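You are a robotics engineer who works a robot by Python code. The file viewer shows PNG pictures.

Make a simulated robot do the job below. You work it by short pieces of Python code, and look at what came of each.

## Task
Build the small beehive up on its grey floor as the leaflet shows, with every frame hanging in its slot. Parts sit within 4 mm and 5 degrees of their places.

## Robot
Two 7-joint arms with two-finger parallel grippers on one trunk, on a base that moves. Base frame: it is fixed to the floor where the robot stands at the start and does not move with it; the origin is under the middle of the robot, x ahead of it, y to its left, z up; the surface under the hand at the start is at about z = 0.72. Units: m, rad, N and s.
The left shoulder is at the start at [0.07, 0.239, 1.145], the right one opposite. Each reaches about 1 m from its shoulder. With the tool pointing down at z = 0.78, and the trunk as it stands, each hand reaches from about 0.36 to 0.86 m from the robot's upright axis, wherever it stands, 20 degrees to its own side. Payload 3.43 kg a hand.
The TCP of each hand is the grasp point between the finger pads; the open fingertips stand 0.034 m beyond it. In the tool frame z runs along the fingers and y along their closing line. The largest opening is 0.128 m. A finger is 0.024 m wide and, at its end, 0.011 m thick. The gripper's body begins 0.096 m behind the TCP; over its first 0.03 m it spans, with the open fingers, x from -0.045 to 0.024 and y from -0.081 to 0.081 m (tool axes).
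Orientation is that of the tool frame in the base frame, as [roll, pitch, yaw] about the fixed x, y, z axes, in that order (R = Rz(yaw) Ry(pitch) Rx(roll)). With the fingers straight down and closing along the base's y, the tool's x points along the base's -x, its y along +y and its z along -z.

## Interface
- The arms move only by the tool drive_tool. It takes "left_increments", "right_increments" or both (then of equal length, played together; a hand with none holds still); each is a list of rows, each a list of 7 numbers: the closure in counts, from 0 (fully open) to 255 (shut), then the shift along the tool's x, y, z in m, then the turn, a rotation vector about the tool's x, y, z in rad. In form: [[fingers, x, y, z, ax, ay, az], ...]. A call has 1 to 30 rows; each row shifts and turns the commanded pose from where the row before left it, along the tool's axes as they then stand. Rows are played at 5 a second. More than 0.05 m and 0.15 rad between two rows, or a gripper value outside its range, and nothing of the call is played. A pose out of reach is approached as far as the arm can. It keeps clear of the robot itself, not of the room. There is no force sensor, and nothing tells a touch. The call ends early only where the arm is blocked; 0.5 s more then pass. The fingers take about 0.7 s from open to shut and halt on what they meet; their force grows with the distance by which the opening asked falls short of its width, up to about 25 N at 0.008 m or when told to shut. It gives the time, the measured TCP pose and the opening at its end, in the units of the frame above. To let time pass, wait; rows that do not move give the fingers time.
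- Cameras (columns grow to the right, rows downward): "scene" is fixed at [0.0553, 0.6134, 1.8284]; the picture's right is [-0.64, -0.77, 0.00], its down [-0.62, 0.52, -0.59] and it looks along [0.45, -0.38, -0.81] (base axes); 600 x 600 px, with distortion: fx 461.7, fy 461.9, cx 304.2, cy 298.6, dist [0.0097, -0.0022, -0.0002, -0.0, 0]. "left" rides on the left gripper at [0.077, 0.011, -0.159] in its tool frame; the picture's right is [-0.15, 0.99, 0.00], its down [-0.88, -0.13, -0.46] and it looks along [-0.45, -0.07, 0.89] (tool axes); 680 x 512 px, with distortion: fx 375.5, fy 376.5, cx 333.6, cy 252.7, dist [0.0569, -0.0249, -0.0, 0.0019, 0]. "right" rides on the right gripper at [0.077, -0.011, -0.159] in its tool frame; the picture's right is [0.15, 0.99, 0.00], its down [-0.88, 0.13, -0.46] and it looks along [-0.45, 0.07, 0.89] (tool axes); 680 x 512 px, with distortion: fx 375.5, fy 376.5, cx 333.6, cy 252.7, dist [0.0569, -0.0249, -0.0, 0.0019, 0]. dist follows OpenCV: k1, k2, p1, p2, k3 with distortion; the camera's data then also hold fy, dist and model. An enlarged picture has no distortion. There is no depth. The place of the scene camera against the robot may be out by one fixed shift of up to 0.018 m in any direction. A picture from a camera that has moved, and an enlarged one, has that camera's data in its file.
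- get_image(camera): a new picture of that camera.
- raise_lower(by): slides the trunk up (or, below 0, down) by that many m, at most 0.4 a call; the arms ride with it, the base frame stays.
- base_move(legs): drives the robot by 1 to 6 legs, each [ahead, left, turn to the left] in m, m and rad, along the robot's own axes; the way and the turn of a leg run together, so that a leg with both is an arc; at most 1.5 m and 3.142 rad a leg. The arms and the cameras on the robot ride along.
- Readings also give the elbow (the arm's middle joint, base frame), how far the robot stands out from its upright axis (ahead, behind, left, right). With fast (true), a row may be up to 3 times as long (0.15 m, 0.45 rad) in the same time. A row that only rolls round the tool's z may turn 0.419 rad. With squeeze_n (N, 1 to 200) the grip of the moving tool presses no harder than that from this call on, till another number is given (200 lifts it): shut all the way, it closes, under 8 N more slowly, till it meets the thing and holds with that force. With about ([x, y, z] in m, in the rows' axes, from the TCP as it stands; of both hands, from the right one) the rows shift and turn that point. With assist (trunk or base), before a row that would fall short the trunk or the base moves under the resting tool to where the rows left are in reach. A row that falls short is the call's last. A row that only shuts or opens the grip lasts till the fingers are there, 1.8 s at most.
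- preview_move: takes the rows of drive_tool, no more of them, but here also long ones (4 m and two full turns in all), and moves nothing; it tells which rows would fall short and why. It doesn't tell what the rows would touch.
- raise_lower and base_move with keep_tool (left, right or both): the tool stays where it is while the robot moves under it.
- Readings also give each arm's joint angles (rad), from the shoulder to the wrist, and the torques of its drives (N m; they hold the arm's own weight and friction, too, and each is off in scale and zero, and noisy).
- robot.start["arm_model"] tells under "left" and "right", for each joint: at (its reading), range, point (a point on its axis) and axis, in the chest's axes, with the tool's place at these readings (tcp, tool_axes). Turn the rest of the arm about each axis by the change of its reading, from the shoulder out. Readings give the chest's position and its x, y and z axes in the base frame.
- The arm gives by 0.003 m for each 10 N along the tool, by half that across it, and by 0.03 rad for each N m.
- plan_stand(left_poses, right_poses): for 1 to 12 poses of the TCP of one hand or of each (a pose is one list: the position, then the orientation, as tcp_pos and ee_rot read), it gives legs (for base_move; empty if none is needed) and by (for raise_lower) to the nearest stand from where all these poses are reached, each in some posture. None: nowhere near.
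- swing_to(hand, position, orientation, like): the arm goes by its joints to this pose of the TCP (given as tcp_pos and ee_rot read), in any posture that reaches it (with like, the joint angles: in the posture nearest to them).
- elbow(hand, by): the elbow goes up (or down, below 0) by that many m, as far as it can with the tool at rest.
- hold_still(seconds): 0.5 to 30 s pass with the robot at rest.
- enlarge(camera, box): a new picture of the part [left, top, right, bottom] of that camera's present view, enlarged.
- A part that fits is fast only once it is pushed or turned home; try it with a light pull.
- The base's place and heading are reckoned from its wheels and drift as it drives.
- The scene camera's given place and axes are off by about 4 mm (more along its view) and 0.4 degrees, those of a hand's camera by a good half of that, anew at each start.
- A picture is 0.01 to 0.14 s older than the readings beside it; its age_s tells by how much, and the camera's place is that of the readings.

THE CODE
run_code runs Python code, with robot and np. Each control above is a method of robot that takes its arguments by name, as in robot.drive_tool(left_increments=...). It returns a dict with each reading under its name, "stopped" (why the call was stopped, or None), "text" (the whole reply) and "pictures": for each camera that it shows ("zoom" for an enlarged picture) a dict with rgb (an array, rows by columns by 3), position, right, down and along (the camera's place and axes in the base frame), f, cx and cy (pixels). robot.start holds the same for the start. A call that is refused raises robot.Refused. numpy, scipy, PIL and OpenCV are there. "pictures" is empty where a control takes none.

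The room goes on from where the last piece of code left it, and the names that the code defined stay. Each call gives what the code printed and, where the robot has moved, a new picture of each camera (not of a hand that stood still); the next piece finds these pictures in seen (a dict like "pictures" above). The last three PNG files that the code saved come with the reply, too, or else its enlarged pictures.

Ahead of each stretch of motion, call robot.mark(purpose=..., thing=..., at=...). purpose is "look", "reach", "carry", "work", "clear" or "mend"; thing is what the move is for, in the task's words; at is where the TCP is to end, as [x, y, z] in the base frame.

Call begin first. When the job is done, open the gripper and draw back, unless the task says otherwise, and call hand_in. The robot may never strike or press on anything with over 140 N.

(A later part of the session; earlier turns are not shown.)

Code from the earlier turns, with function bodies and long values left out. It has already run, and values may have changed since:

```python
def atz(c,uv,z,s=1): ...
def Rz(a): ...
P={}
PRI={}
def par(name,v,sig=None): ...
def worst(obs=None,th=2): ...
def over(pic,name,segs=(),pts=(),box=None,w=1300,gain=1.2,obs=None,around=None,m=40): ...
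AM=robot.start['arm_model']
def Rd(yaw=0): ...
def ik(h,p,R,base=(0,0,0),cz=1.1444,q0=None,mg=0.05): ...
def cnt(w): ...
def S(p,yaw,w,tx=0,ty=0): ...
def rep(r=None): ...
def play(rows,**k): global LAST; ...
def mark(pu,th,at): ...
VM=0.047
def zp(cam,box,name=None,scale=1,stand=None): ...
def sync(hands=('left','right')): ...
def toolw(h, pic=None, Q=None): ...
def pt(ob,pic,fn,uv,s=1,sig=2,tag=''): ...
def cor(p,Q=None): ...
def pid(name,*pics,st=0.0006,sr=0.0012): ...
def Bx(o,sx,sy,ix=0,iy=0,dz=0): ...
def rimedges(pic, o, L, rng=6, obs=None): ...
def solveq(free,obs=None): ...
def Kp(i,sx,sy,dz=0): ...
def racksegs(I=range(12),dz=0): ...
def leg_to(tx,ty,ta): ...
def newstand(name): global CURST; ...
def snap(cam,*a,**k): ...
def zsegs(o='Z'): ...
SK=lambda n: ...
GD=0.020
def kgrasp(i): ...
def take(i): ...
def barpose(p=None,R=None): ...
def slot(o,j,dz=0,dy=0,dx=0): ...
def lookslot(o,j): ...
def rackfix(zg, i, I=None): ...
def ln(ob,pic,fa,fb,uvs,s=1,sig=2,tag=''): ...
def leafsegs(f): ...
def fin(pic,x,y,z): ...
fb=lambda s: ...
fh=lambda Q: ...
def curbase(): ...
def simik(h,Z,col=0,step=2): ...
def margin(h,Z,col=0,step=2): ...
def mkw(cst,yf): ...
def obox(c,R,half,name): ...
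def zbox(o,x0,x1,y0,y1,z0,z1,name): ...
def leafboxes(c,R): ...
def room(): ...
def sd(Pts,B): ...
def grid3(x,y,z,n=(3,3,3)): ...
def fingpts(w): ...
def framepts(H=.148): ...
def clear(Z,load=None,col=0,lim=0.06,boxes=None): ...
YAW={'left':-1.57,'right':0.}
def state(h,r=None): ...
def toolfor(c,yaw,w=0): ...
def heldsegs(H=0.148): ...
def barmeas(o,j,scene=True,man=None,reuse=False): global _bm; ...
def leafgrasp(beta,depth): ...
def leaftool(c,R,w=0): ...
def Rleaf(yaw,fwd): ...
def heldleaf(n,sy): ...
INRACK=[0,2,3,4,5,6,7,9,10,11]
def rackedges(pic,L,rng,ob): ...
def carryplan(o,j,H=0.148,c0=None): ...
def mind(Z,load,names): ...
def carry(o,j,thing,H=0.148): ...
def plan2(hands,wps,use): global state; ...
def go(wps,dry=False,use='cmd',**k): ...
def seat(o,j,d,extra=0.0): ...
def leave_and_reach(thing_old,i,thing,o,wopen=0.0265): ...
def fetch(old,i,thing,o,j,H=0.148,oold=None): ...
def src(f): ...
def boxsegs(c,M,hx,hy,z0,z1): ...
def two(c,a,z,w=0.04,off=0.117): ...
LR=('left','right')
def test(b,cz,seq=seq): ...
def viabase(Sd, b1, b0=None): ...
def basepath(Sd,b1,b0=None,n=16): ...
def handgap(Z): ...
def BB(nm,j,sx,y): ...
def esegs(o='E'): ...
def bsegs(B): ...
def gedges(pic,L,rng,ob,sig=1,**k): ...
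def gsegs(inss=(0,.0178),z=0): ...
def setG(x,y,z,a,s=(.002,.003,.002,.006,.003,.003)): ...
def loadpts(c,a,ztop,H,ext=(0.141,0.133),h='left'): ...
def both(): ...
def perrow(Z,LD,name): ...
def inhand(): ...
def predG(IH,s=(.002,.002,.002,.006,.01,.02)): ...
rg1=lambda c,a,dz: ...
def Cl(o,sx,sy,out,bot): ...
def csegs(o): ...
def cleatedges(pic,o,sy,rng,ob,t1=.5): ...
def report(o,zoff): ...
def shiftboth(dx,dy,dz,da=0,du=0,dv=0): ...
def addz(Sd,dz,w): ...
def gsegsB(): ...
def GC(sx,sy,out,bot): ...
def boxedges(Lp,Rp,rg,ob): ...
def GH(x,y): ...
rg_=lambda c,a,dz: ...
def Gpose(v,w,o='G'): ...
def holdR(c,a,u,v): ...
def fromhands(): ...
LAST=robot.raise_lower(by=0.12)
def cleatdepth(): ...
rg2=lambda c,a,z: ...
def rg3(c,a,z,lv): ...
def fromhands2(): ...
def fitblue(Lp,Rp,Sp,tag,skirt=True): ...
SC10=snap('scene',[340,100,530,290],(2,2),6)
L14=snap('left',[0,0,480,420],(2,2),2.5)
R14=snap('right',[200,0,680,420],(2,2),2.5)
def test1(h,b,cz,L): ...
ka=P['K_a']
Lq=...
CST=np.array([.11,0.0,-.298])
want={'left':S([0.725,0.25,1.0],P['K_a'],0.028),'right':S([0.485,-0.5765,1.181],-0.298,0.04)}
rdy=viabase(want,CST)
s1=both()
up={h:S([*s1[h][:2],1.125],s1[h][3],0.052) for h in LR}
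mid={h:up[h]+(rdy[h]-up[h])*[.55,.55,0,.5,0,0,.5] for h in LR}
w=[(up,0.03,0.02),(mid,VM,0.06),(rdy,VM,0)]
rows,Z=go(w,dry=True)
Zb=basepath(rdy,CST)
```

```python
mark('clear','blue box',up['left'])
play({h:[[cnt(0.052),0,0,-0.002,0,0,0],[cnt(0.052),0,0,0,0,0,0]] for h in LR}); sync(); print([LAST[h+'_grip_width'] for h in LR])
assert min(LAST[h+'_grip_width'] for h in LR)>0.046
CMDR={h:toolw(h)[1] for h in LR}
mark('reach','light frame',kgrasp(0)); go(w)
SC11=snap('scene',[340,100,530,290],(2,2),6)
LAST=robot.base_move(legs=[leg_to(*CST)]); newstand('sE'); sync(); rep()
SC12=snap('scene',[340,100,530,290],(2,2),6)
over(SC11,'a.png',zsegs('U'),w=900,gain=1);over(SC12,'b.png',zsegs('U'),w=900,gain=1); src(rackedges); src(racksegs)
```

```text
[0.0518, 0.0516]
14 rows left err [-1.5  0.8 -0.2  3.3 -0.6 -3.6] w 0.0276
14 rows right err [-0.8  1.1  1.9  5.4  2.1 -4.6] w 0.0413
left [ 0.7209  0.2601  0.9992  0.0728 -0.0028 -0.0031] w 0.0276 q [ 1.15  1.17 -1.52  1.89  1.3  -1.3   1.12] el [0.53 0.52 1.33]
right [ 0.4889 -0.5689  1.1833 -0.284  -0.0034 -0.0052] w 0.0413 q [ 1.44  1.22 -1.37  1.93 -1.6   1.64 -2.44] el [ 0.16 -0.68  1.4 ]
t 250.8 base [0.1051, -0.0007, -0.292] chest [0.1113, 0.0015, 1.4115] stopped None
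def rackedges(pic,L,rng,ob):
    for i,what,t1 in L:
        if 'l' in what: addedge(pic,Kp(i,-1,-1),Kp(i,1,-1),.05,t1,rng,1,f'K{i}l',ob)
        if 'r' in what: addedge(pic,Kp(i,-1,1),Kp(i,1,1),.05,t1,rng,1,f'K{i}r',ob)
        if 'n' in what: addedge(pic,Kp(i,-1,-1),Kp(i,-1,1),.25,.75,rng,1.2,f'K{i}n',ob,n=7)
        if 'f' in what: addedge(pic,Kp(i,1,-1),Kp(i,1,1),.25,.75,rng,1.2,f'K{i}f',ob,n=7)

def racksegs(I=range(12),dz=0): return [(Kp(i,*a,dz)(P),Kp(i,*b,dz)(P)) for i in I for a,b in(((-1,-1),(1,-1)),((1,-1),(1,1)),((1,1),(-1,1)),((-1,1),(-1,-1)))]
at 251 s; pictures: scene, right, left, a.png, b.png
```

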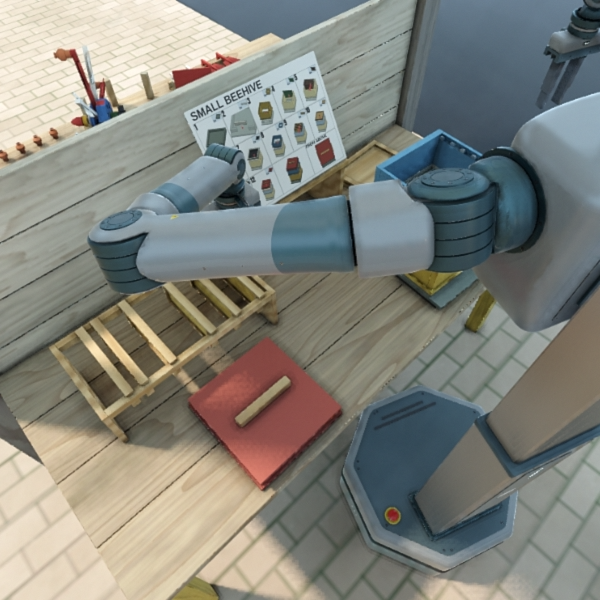

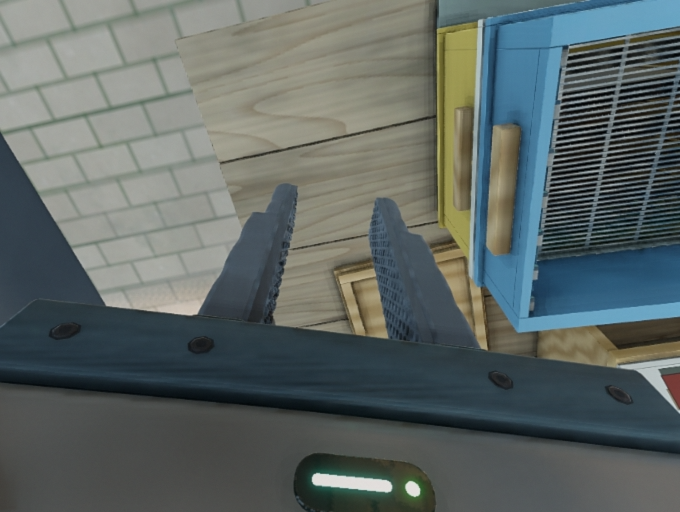

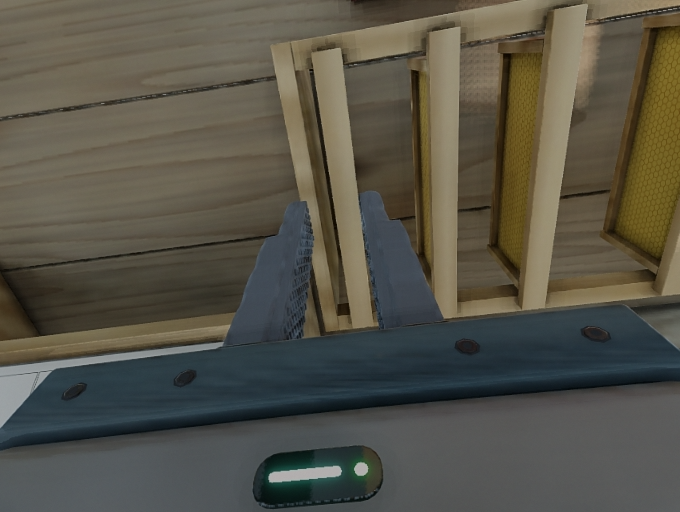

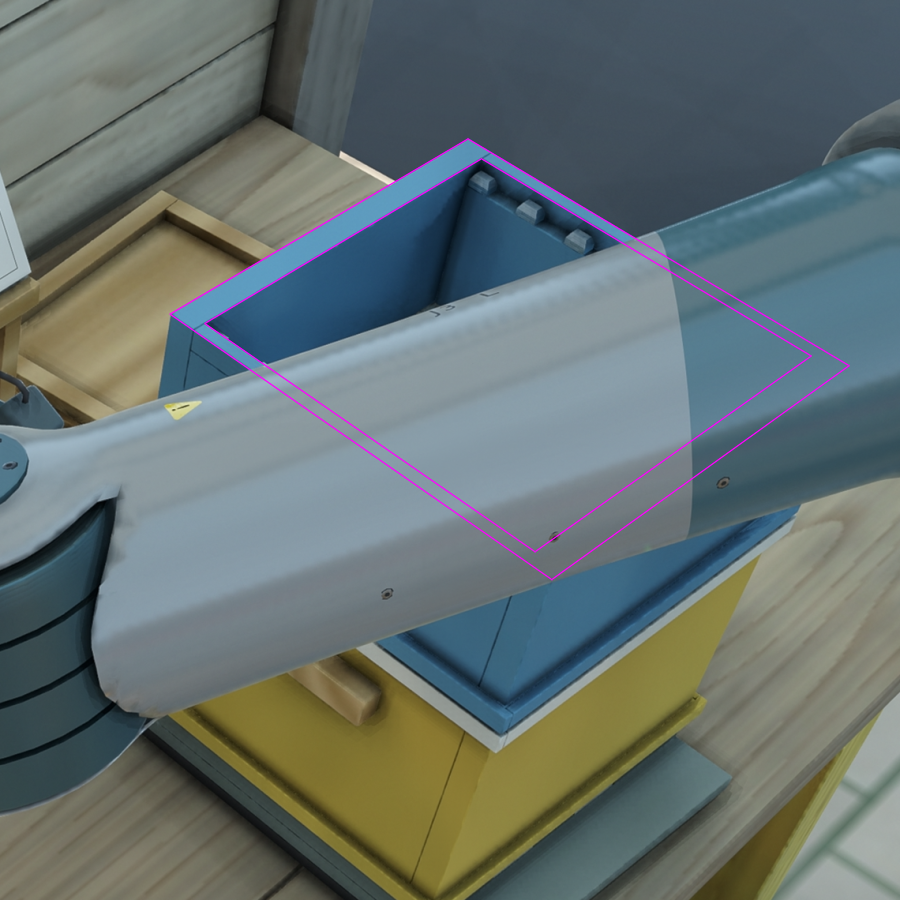

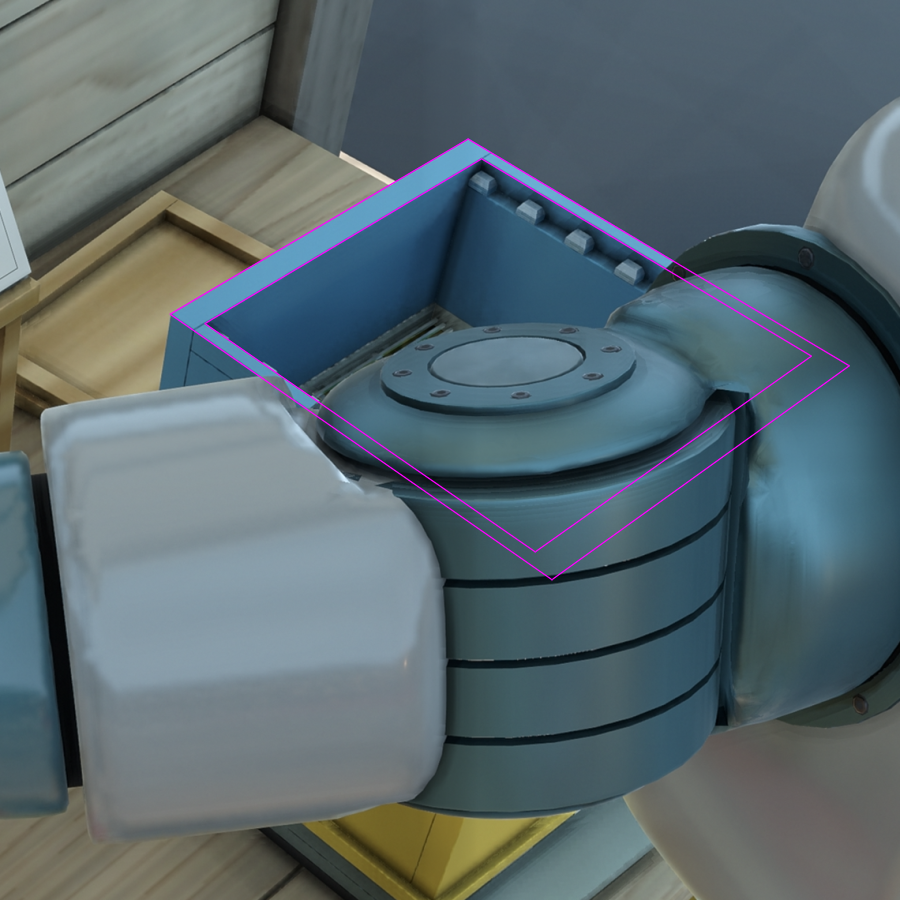

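```python
L15=snap('left',[230,0,680,340],(2,2),2.5); R15=snap('right',[420,0,680,350],(2,2),3)
for k,s_ in zip('xyza',(.001,.001,.0005,.003)): par('U_'+k,P['U_'+k],s_)
UK=['U_x','U_y','U_z','U_a']; obU=[]
rimedges(SC12,'U',[('B','o',.03,.97),('B','i',.03,.97),('R','o',.5,.97),('R','i',.55,.97),('L','o',.72,.95)],3,obU); solveq(UK,obU); worst(obU)
P['sE_x']=P['sD_x'];P['sE_y']=-.004;P['sE_a']=0
over(L15,'a.png',racksegs(INRACK),w=1200,gain=1.3);over(R15,'b.png',zsegs('U'),w=1000)
```

```text
rms 0.12 U_x=0.5450; U_y=-0.2917; U_z=1.0433; U_a=-0.0041
at 251 s; pictures: a.png, b.png
```

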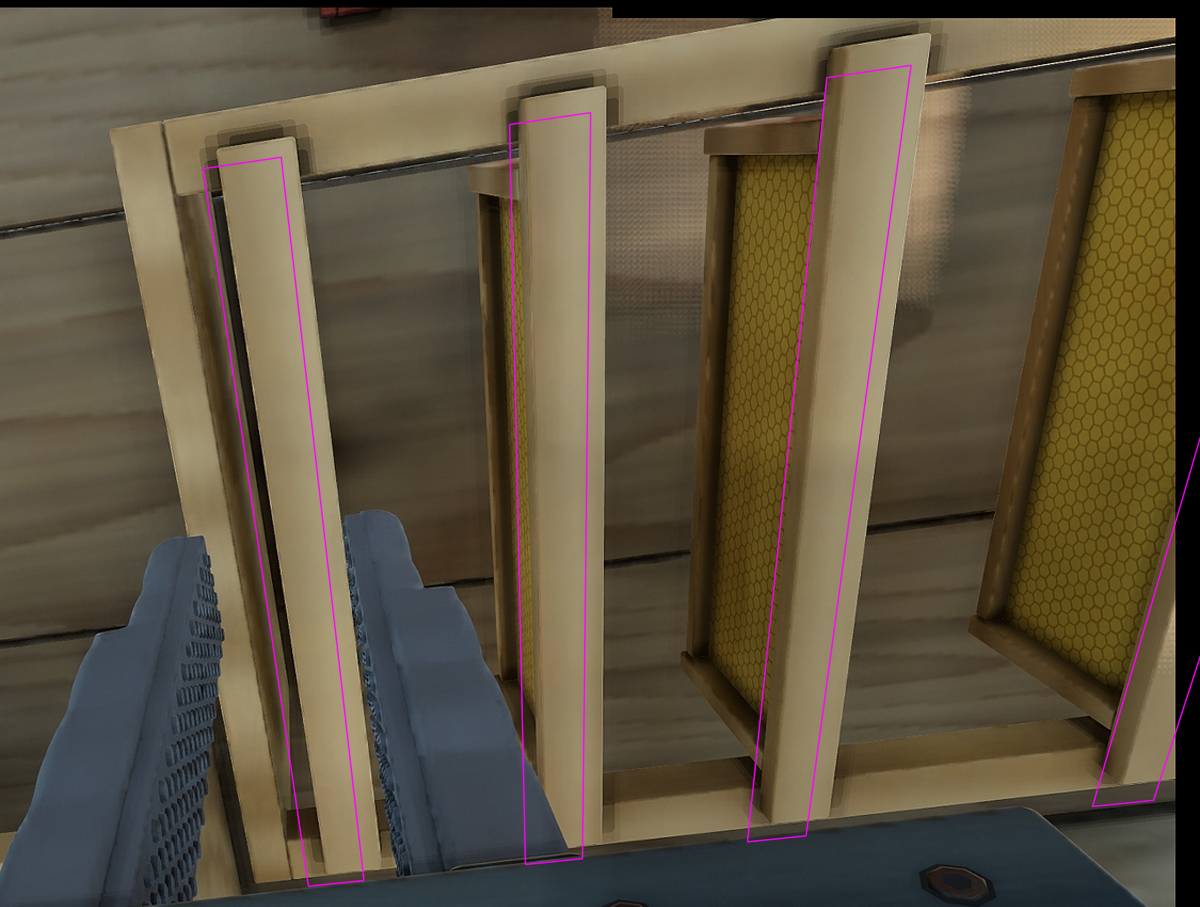

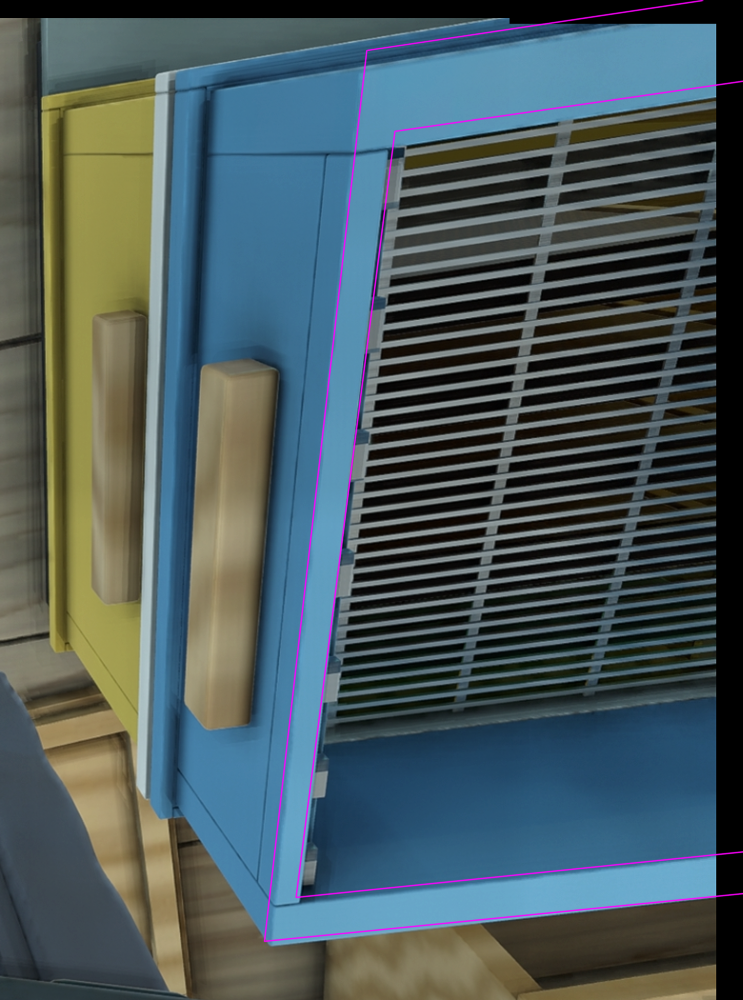

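```python
VL=over(L15,'a.png',w=1200); VR=over(R15,'b.png',w=1000); ob=[]
pt(ob,VL,Kp(0,-1,1),(295,137),1,4);pt(ob,VL,Kp(2,-1,1),(607,85),1,4);pt(ob,VL,Kp(4,-1,1),(931,33),1,4);pt(ob,VL,Kp(4,1,1),(830,817),1,4)
pt(ob,VR,Bx('U',-1,-1,'wt','wr'),(388,149),1,4);pt(ob,VR,Bx('U',1,-1,'wt','wr'),(299,903),1,4)
PRI['sE_y']=(0,.01); solveq(SK('sE'),ob)
kL=pid('L15',L15); kR=pid('R15',R15,st=.001)
for rg in(6,3):
    obE=[]
    rackedges(L15,[(0,'ln',.85),(2,'rn',.9),(4,'rnf',.9)],rg,obE)
    rimedges(R15,'U',[('R','i',.1,.9),('R','o',.1,.9),('B','o',.02,.45),('B','i',.02,.45),('F','i',.02,.25)],rg,obE)
    solveq(SK('sE')+kL+kR,obE)
worst(obE); print([round(P[k]*1000,1) for k in kL+kR])
over(L15,'a.png',racksegs(INRACK),w=1200,gain=1.3,obs=obE);over(R15,'b.png',zsegs('U'),w=1000,obs=obE)
```

```text
rms 0.74 sE_x=0.0011; sE_y=-0.0001; sE_a=-0.0132
no edge right URi
rms 0.3 sE_x=0.0012; sE_y=-0.0002; sE_a=-0.0132
rms 0.35 sE_x=0.0013; sE_y=-0.0004; sE_a=-0.0129
[np.float64(-0.0), np.float64(-0.3), np.float64(-0.3), np.float64(-0.2), np.float64(0.0), np.float64(-0.2), np.float64(0.1), np.float64(0.6), np.float64(0.7), np.float64(-0.5), np.float64(1.2), np.float64(0.3)]
at 251 s; pictures: a.png, b.png
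```

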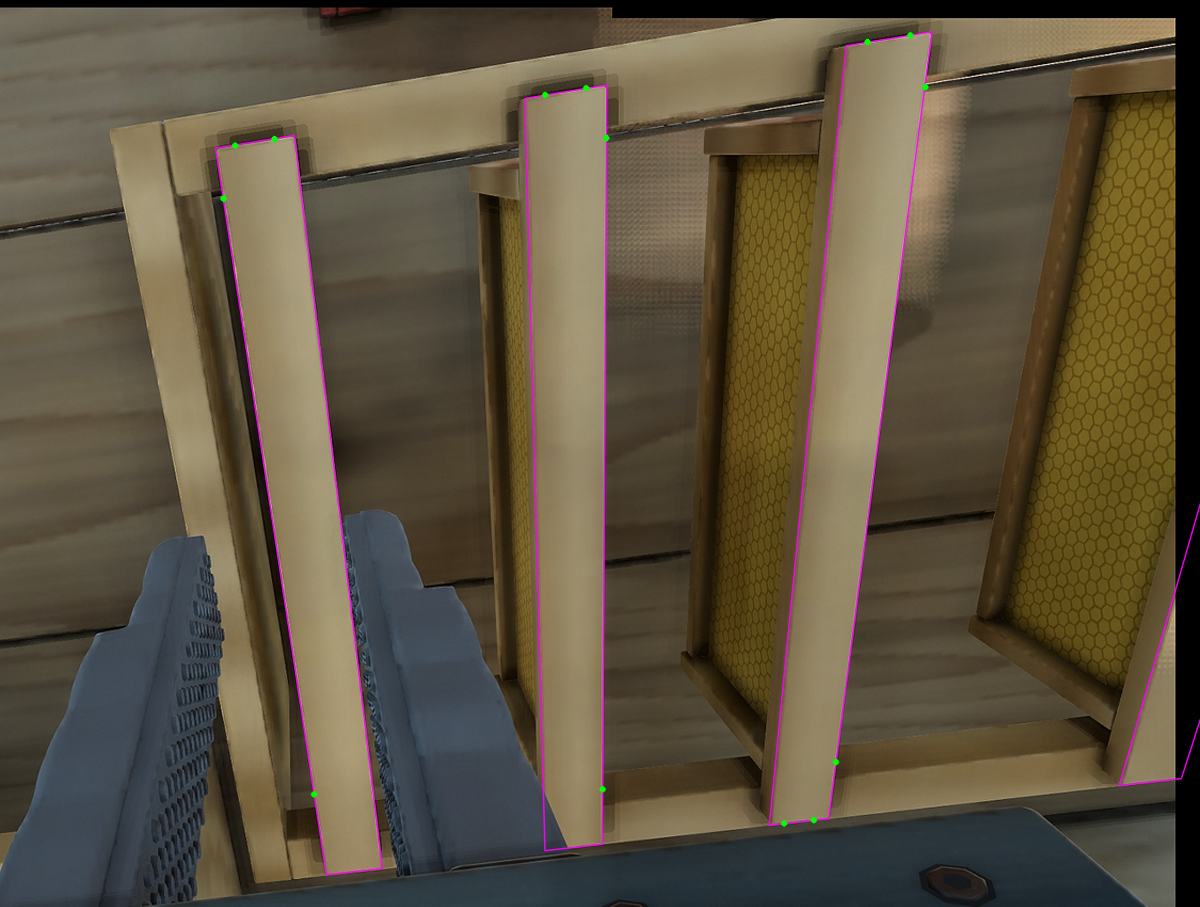

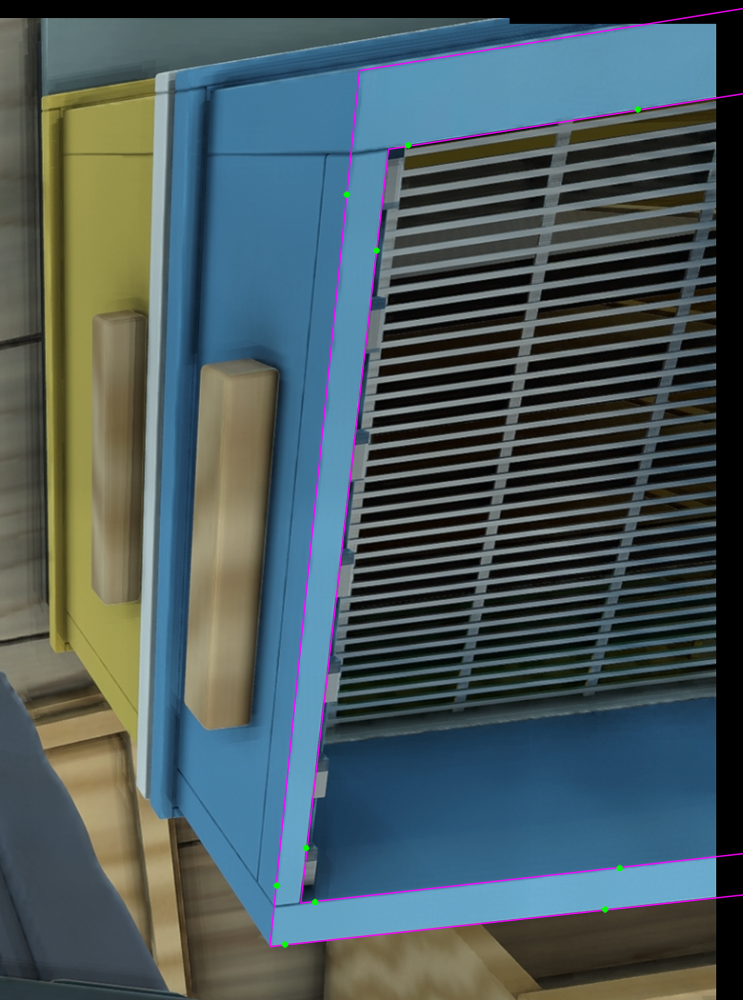

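```python
VL=over(L15,'a.png',w=1200); M=Rz(-P['K_a']); k0=Kp(0,0,0)(P)
for uv in((162,122),(178,195),(252,650),(291,878),(110,128),(257,880)): print(uv,((M@(atz(cor(VL),uv,P['K_z']-.009)-k0))*1000).round(1))
k4=Kp(4,0,0)(P)
def onp(pic,uv,c,n):
    o=cor(pic); r=atz(o,uv,0.5)-o['position']; t=((c-o['position'])@n)/(r@n); return o['position']+t*r
n=Rz(P['K_a'])@[0,1,0]
for uv in((705,128),(681,653)): print('frame corner',((M@(onp(VL,uv,k4-n*.009,n)-k4))*1000).round(1))
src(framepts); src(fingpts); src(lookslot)
```

```text
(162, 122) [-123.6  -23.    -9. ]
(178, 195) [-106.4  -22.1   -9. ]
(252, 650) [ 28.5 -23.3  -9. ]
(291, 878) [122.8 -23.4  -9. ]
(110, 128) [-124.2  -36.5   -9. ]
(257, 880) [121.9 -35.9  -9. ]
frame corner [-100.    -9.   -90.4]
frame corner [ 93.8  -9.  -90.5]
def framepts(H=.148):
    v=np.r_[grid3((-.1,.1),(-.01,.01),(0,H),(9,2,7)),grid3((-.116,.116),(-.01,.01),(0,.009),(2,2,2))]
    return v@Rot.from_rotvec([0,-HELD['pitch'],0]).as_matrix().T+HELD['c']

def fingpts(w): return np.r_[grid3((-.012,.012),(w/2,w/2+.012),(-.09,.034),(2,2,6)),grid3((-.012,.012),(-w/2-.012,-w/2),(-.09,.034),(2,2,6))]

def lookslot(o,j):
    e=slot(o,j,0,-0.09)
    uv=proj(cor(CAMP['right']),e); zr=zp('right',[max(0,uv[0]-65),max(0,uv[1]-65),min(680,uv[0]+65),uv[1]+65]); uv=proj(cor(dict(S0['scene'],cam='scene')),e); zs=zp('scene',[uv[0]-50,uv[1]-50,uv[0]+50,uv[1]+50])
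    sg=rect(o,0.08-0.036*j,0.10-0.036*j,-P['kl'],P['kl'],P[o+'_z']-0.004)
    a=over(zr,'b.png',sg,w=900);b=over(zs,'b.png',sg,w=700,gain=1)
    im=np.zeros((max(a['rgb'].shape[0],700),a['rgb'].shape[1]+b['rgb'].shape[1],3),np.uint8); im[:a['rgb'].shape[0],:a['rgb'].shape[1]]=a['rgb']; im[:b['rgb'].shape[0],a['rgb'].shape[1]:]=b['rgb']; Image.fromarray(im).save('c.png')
at 251 s; pictures: a.png
```

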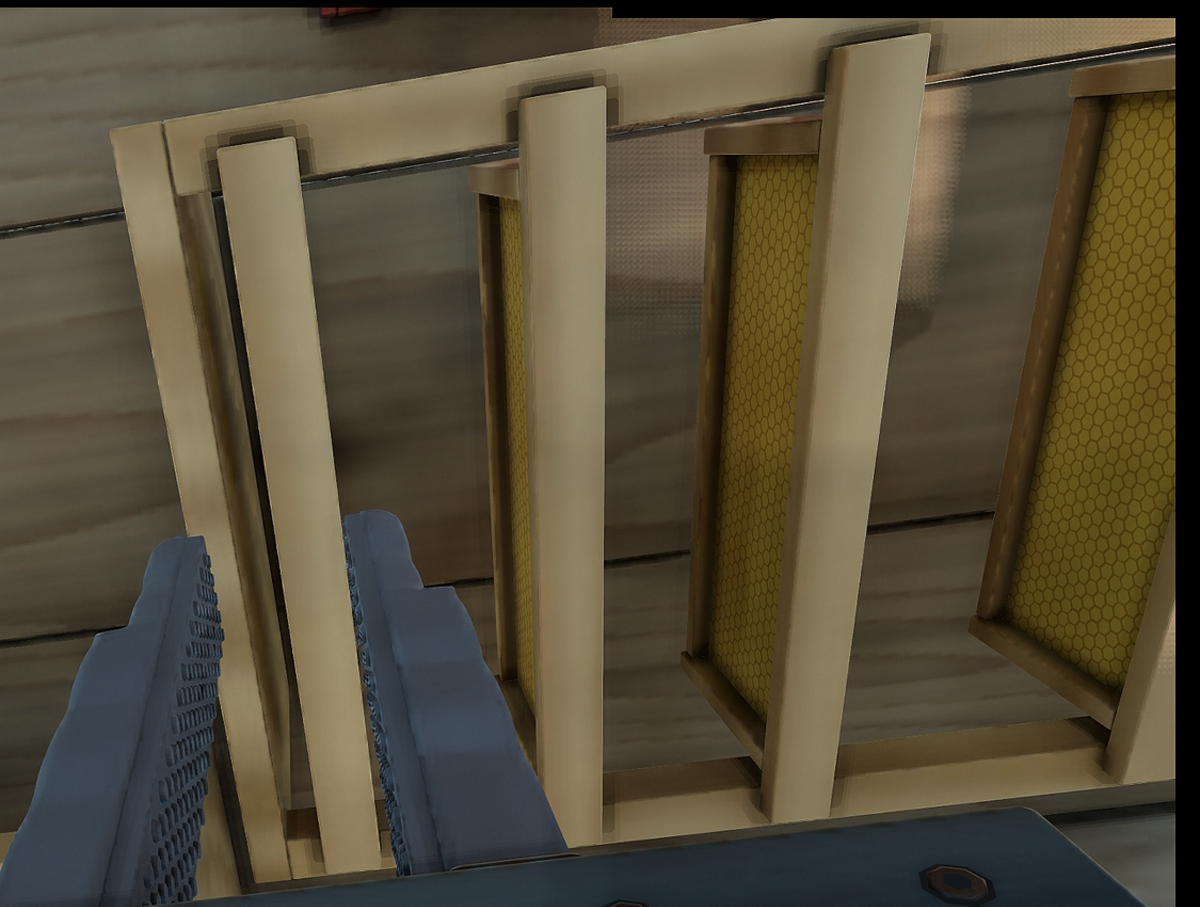

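```python
sync(); CMDR={h:toolw(h)[1] for h in LR}; YAW['left']=0.05; YAW['right']=-0.3
GD=0.026; g=kgrasp(0); ka=P['K_a']
mark('reach','light frame',g); go([({'left':S(g+[-.008,0,0.06],ka,0.028)},0.03,0.02),({'left':S(g+[0,0,0.026],ka,0.028)},0.02,0)])
zg=zp('left',[100,0,580,350]); dk=rackfix(zg,0); assert abs(dk)<0.003
g=g+Rz(ka)@[0,dk,0]; go([({'left':S(g,ka,0.028)},0.01,0)]); take(0); INRACK.remove(0); GD=0.02
HS=0.09
w=carryplan('U',0,HS); rows,Z=go(w,dry=True); clear(Z,framepts(HS),0,.1); print(perrow(Z,framepts(HS),'hive')); print(margin('left',Z))
```

```text
5 rows left err [-2.9  0.  -0.2 -1.  -2.7 -1.5] w 0.0276
bar side offset 0.8
3 rows left err [ 0.8  0.   2.5 -1.6 -4.2 -2.5] w 0.0276
{'left': 0.019}
in hand [ 0.2587 -1.2426 28.1812] pitch 0.002547734415090766
27 rows; every row is in reach
27 rows; clearance: hand-leaflet 35@0, hand-leaflet base 57@0, hand-shelf 64@0, fingers-leaflet 65@2, fingers-leaflet base 67@2, fingers-shelf 57@0, fingers-rack -6@0, load-leaflet 46@6, load-leaflet base 53@6, load-shelf 50@5, load-rack -54@0, load-roof 49@0, load-table 69@0, load-hive -60@26, fingers-hive 13@27
[394. 394. 394. 394. 394. 390. 381. 368. 344. 297. 240. 184. 130.  79.  38.  35.  38.  41.  43.  45.  45.  40.  26.  12.  -4. -31. -59. -60.]
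(np.float64(0.22), np.float64(0.0), np.float64(1.29), array([ 1.4 , -0.03, -1.57,  1.33,  1.41, -1.54,  0.08]))
at 254 s; pictures: scene, left, 869_zoom.png
```

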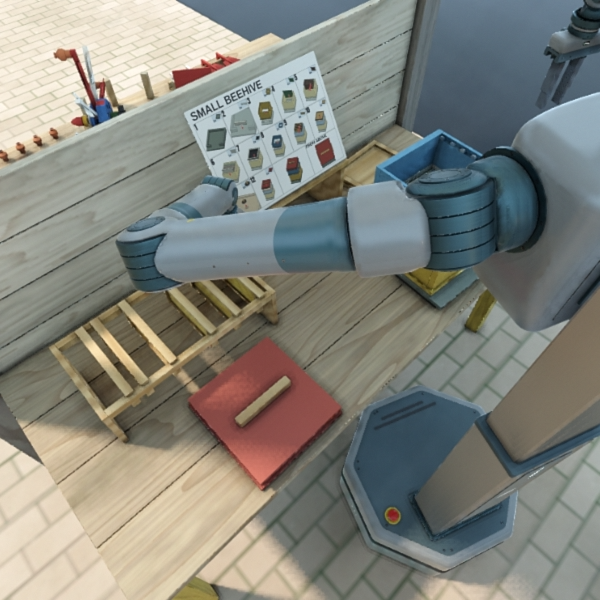

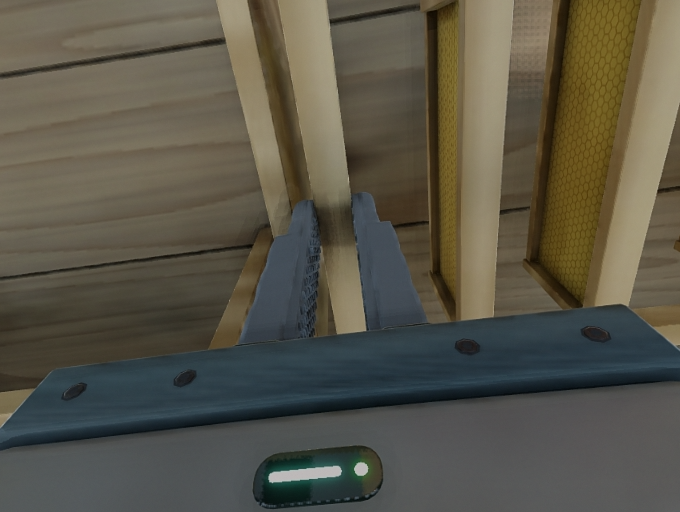

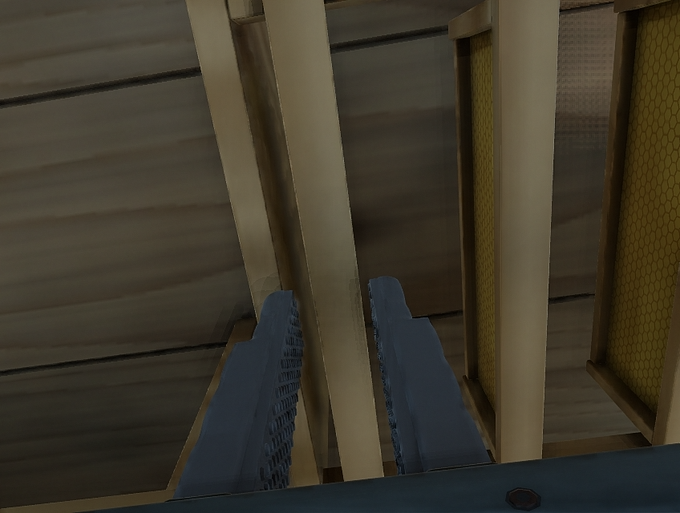

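```python
mark('carry','light frame',slot('U',0,0.016)); go(w); sync(['right']); print('bar',((barpose()[0]-slot('U',0))*1000).round(1),LAST['left_grip_width'])
d=barmeas('U',0)
```

```text
27 rows left err [ 2.7 -2.7 -2.4  5.6  6.8 -3.1] w 0.019
bar [ 2.8 -2.5 16.6] 0.019
seen-minus-model [1.5 1.  0.4] right end off slot [ 5.  -1.5 16.2] centre [ 4.4 -1.5 17. ]
at 260 s; pictures: scene, left, b.png
```

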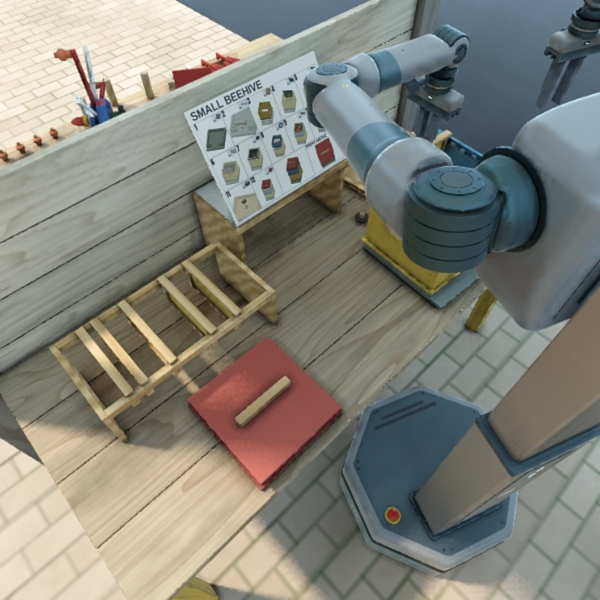

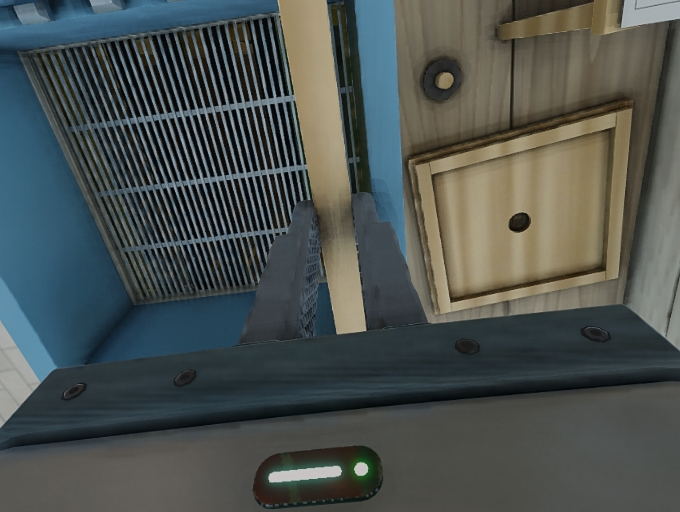

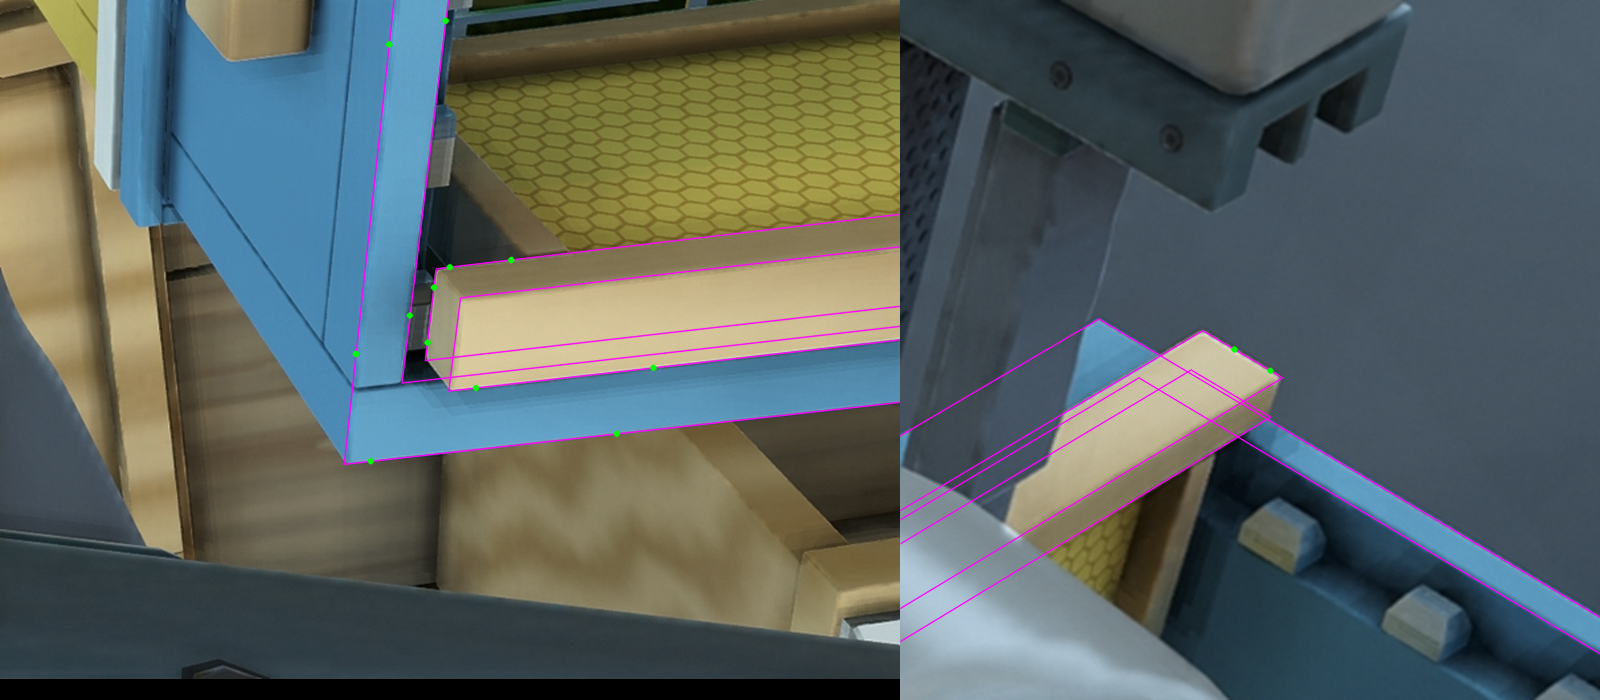

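```python
PLG_L4=zp('left',[400,38,480,118]); CB_L=snap('left',[395,85,650,330],(2,2),4)
d=d+[0.0005,0.0006,0]
mark('carry','light frame',slot('U',0,0.016)); seat('U',0,d); lookslot('U',0)
```

```text
5 rows left err [-0.2  0.9 -0.2 -0.8  2.9  2.2] w 0.019
bar [-0.3  1.  -4.2]
at 262 s; pictures: scene, left, b.png, c.png
```

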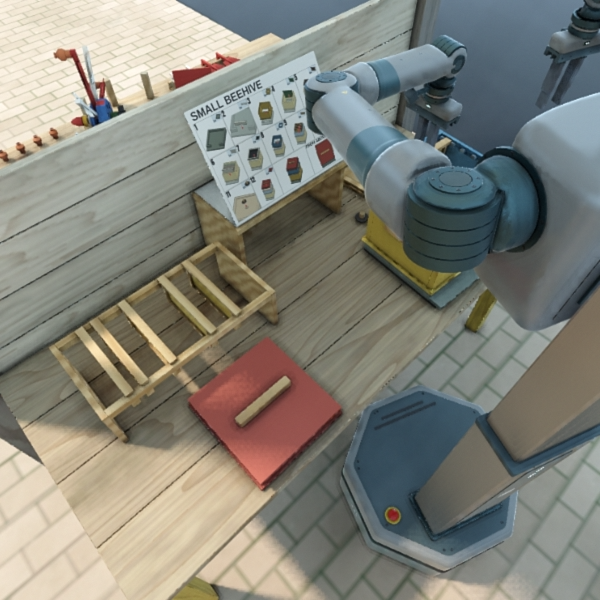

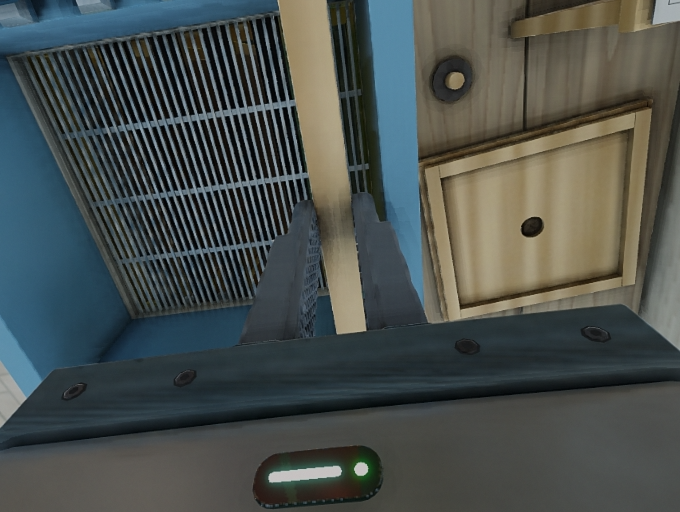

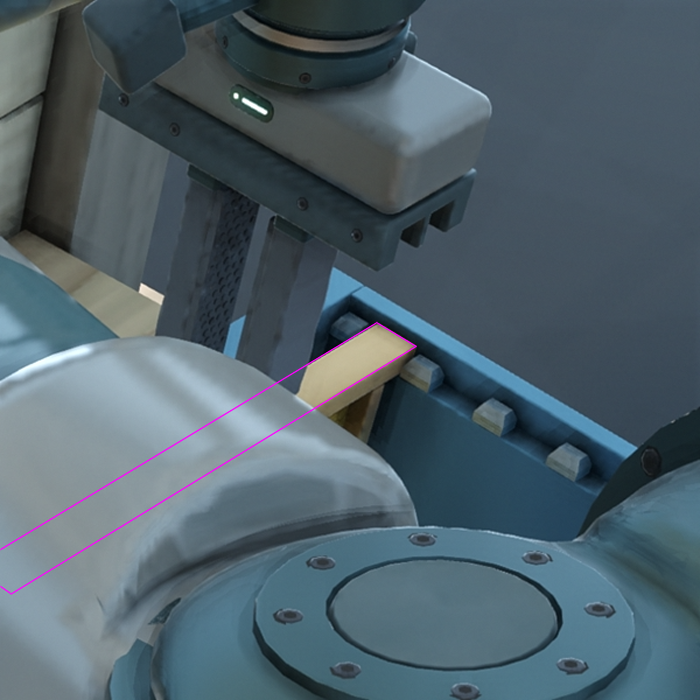

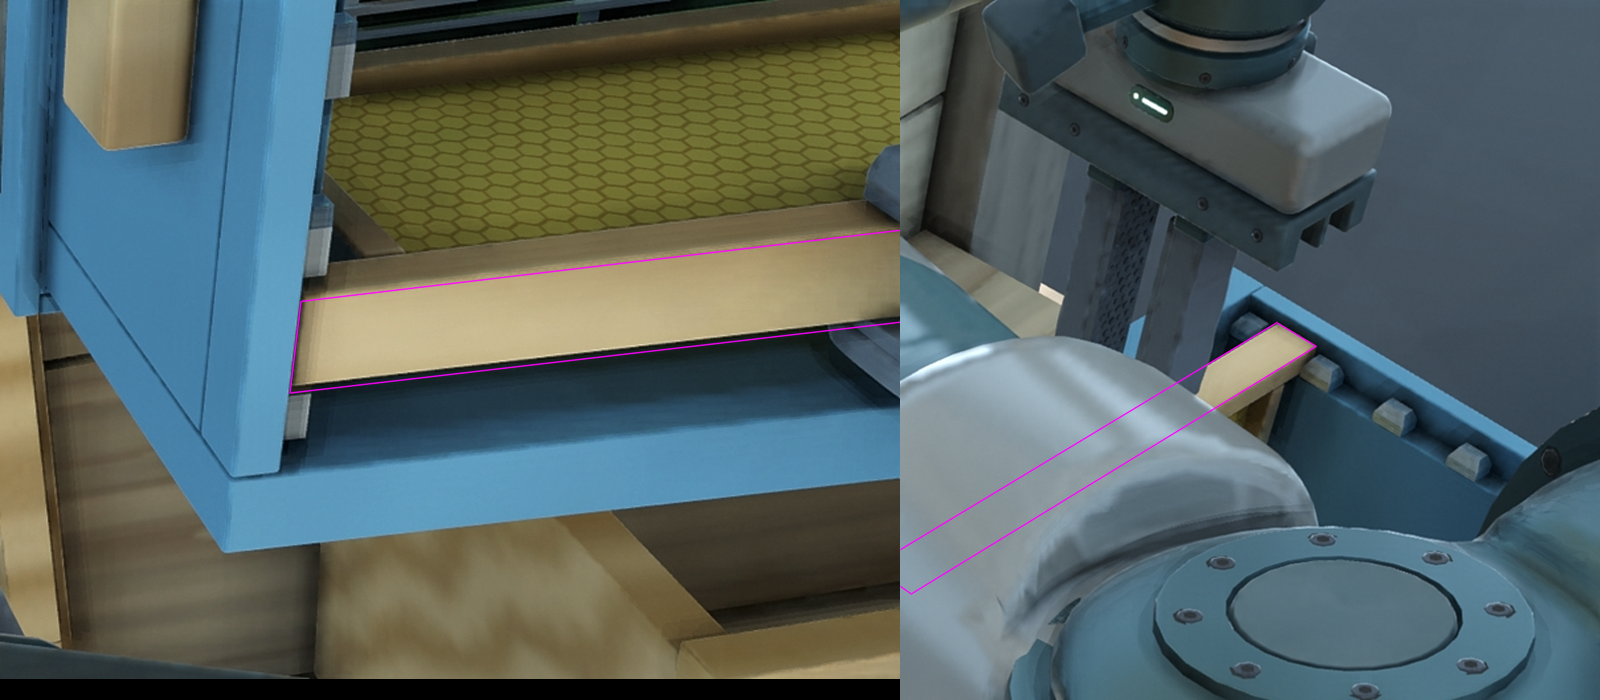

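```python
d=fetch('light frame',2,'light frame','U',1,H=HS)
```

```text
clearance 0.081
{'left': 0.0262}
19 rows left err [-0.6  0.8  0.8 -1.4 -2.7 -1.9] w 0.0273
bar side offset -0.8
3 rows left err [-0.6 -0.4  0.  -1.1 -3.7 -1.4] w 0.0273
{'left': 0.0193}
in hand [-0.3998  0.9563 20.0104] pitch -0.0008985067366356572
least clearance to leaflet, shelf, wall 0.072
28 rows left err [ 1.  -1.8 -1.3 -0.2  3.4  0.4] w 0.0193
bar [ 1.  -1.7 17.7]
seen-minus-model [1.3 0.1 1.2] right end off slot [ 2.3 -1.6 18.5] centre [ 2.3 -1.6 18.9]
at 275 s; pictures: scene, left, b.png
```

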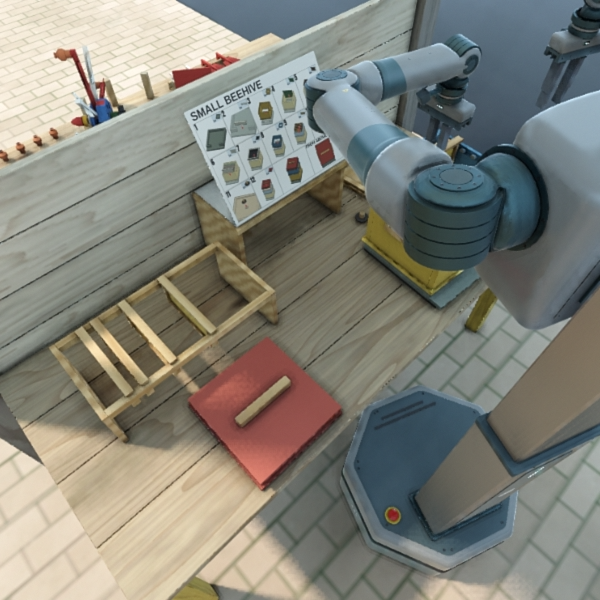

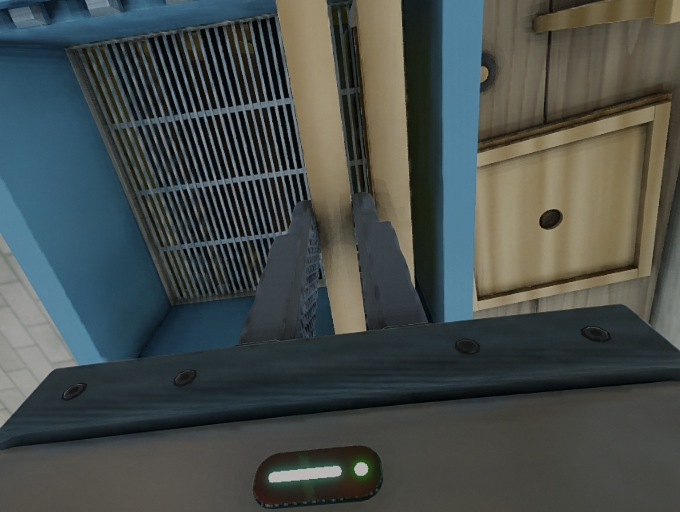

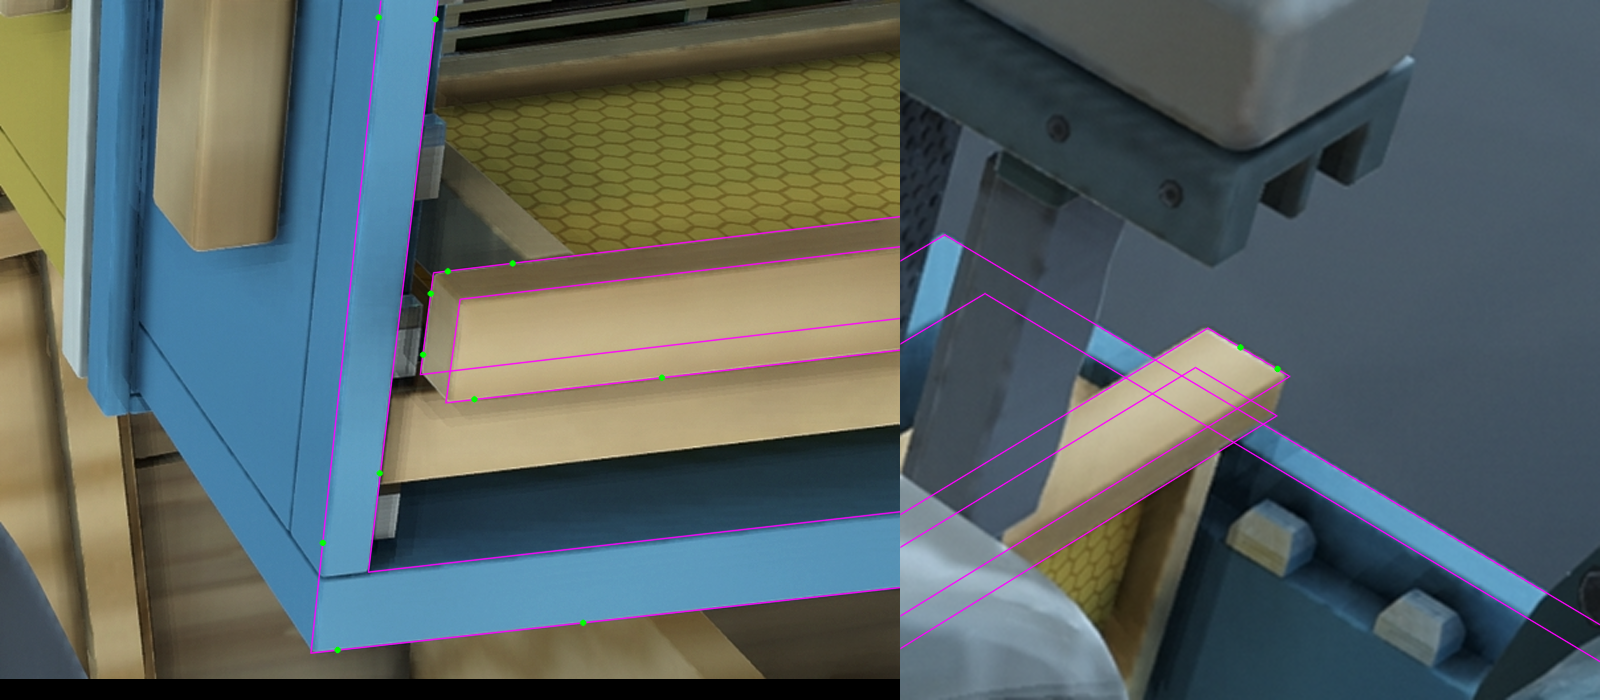

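```python
d=d+[0,0.0005,0]
mark('carry','light frame',slot('U',1,0.016)); seat('U',1,d); lookslot('U',1)
```

```text
5 rows left err [ 0.5  1.   0.3 -0.6  2.   0.9] w 0.0193
bar [ 0.5  1.  -3.7]
at 277 s; pictures: scene, left, b.png, c.png
```

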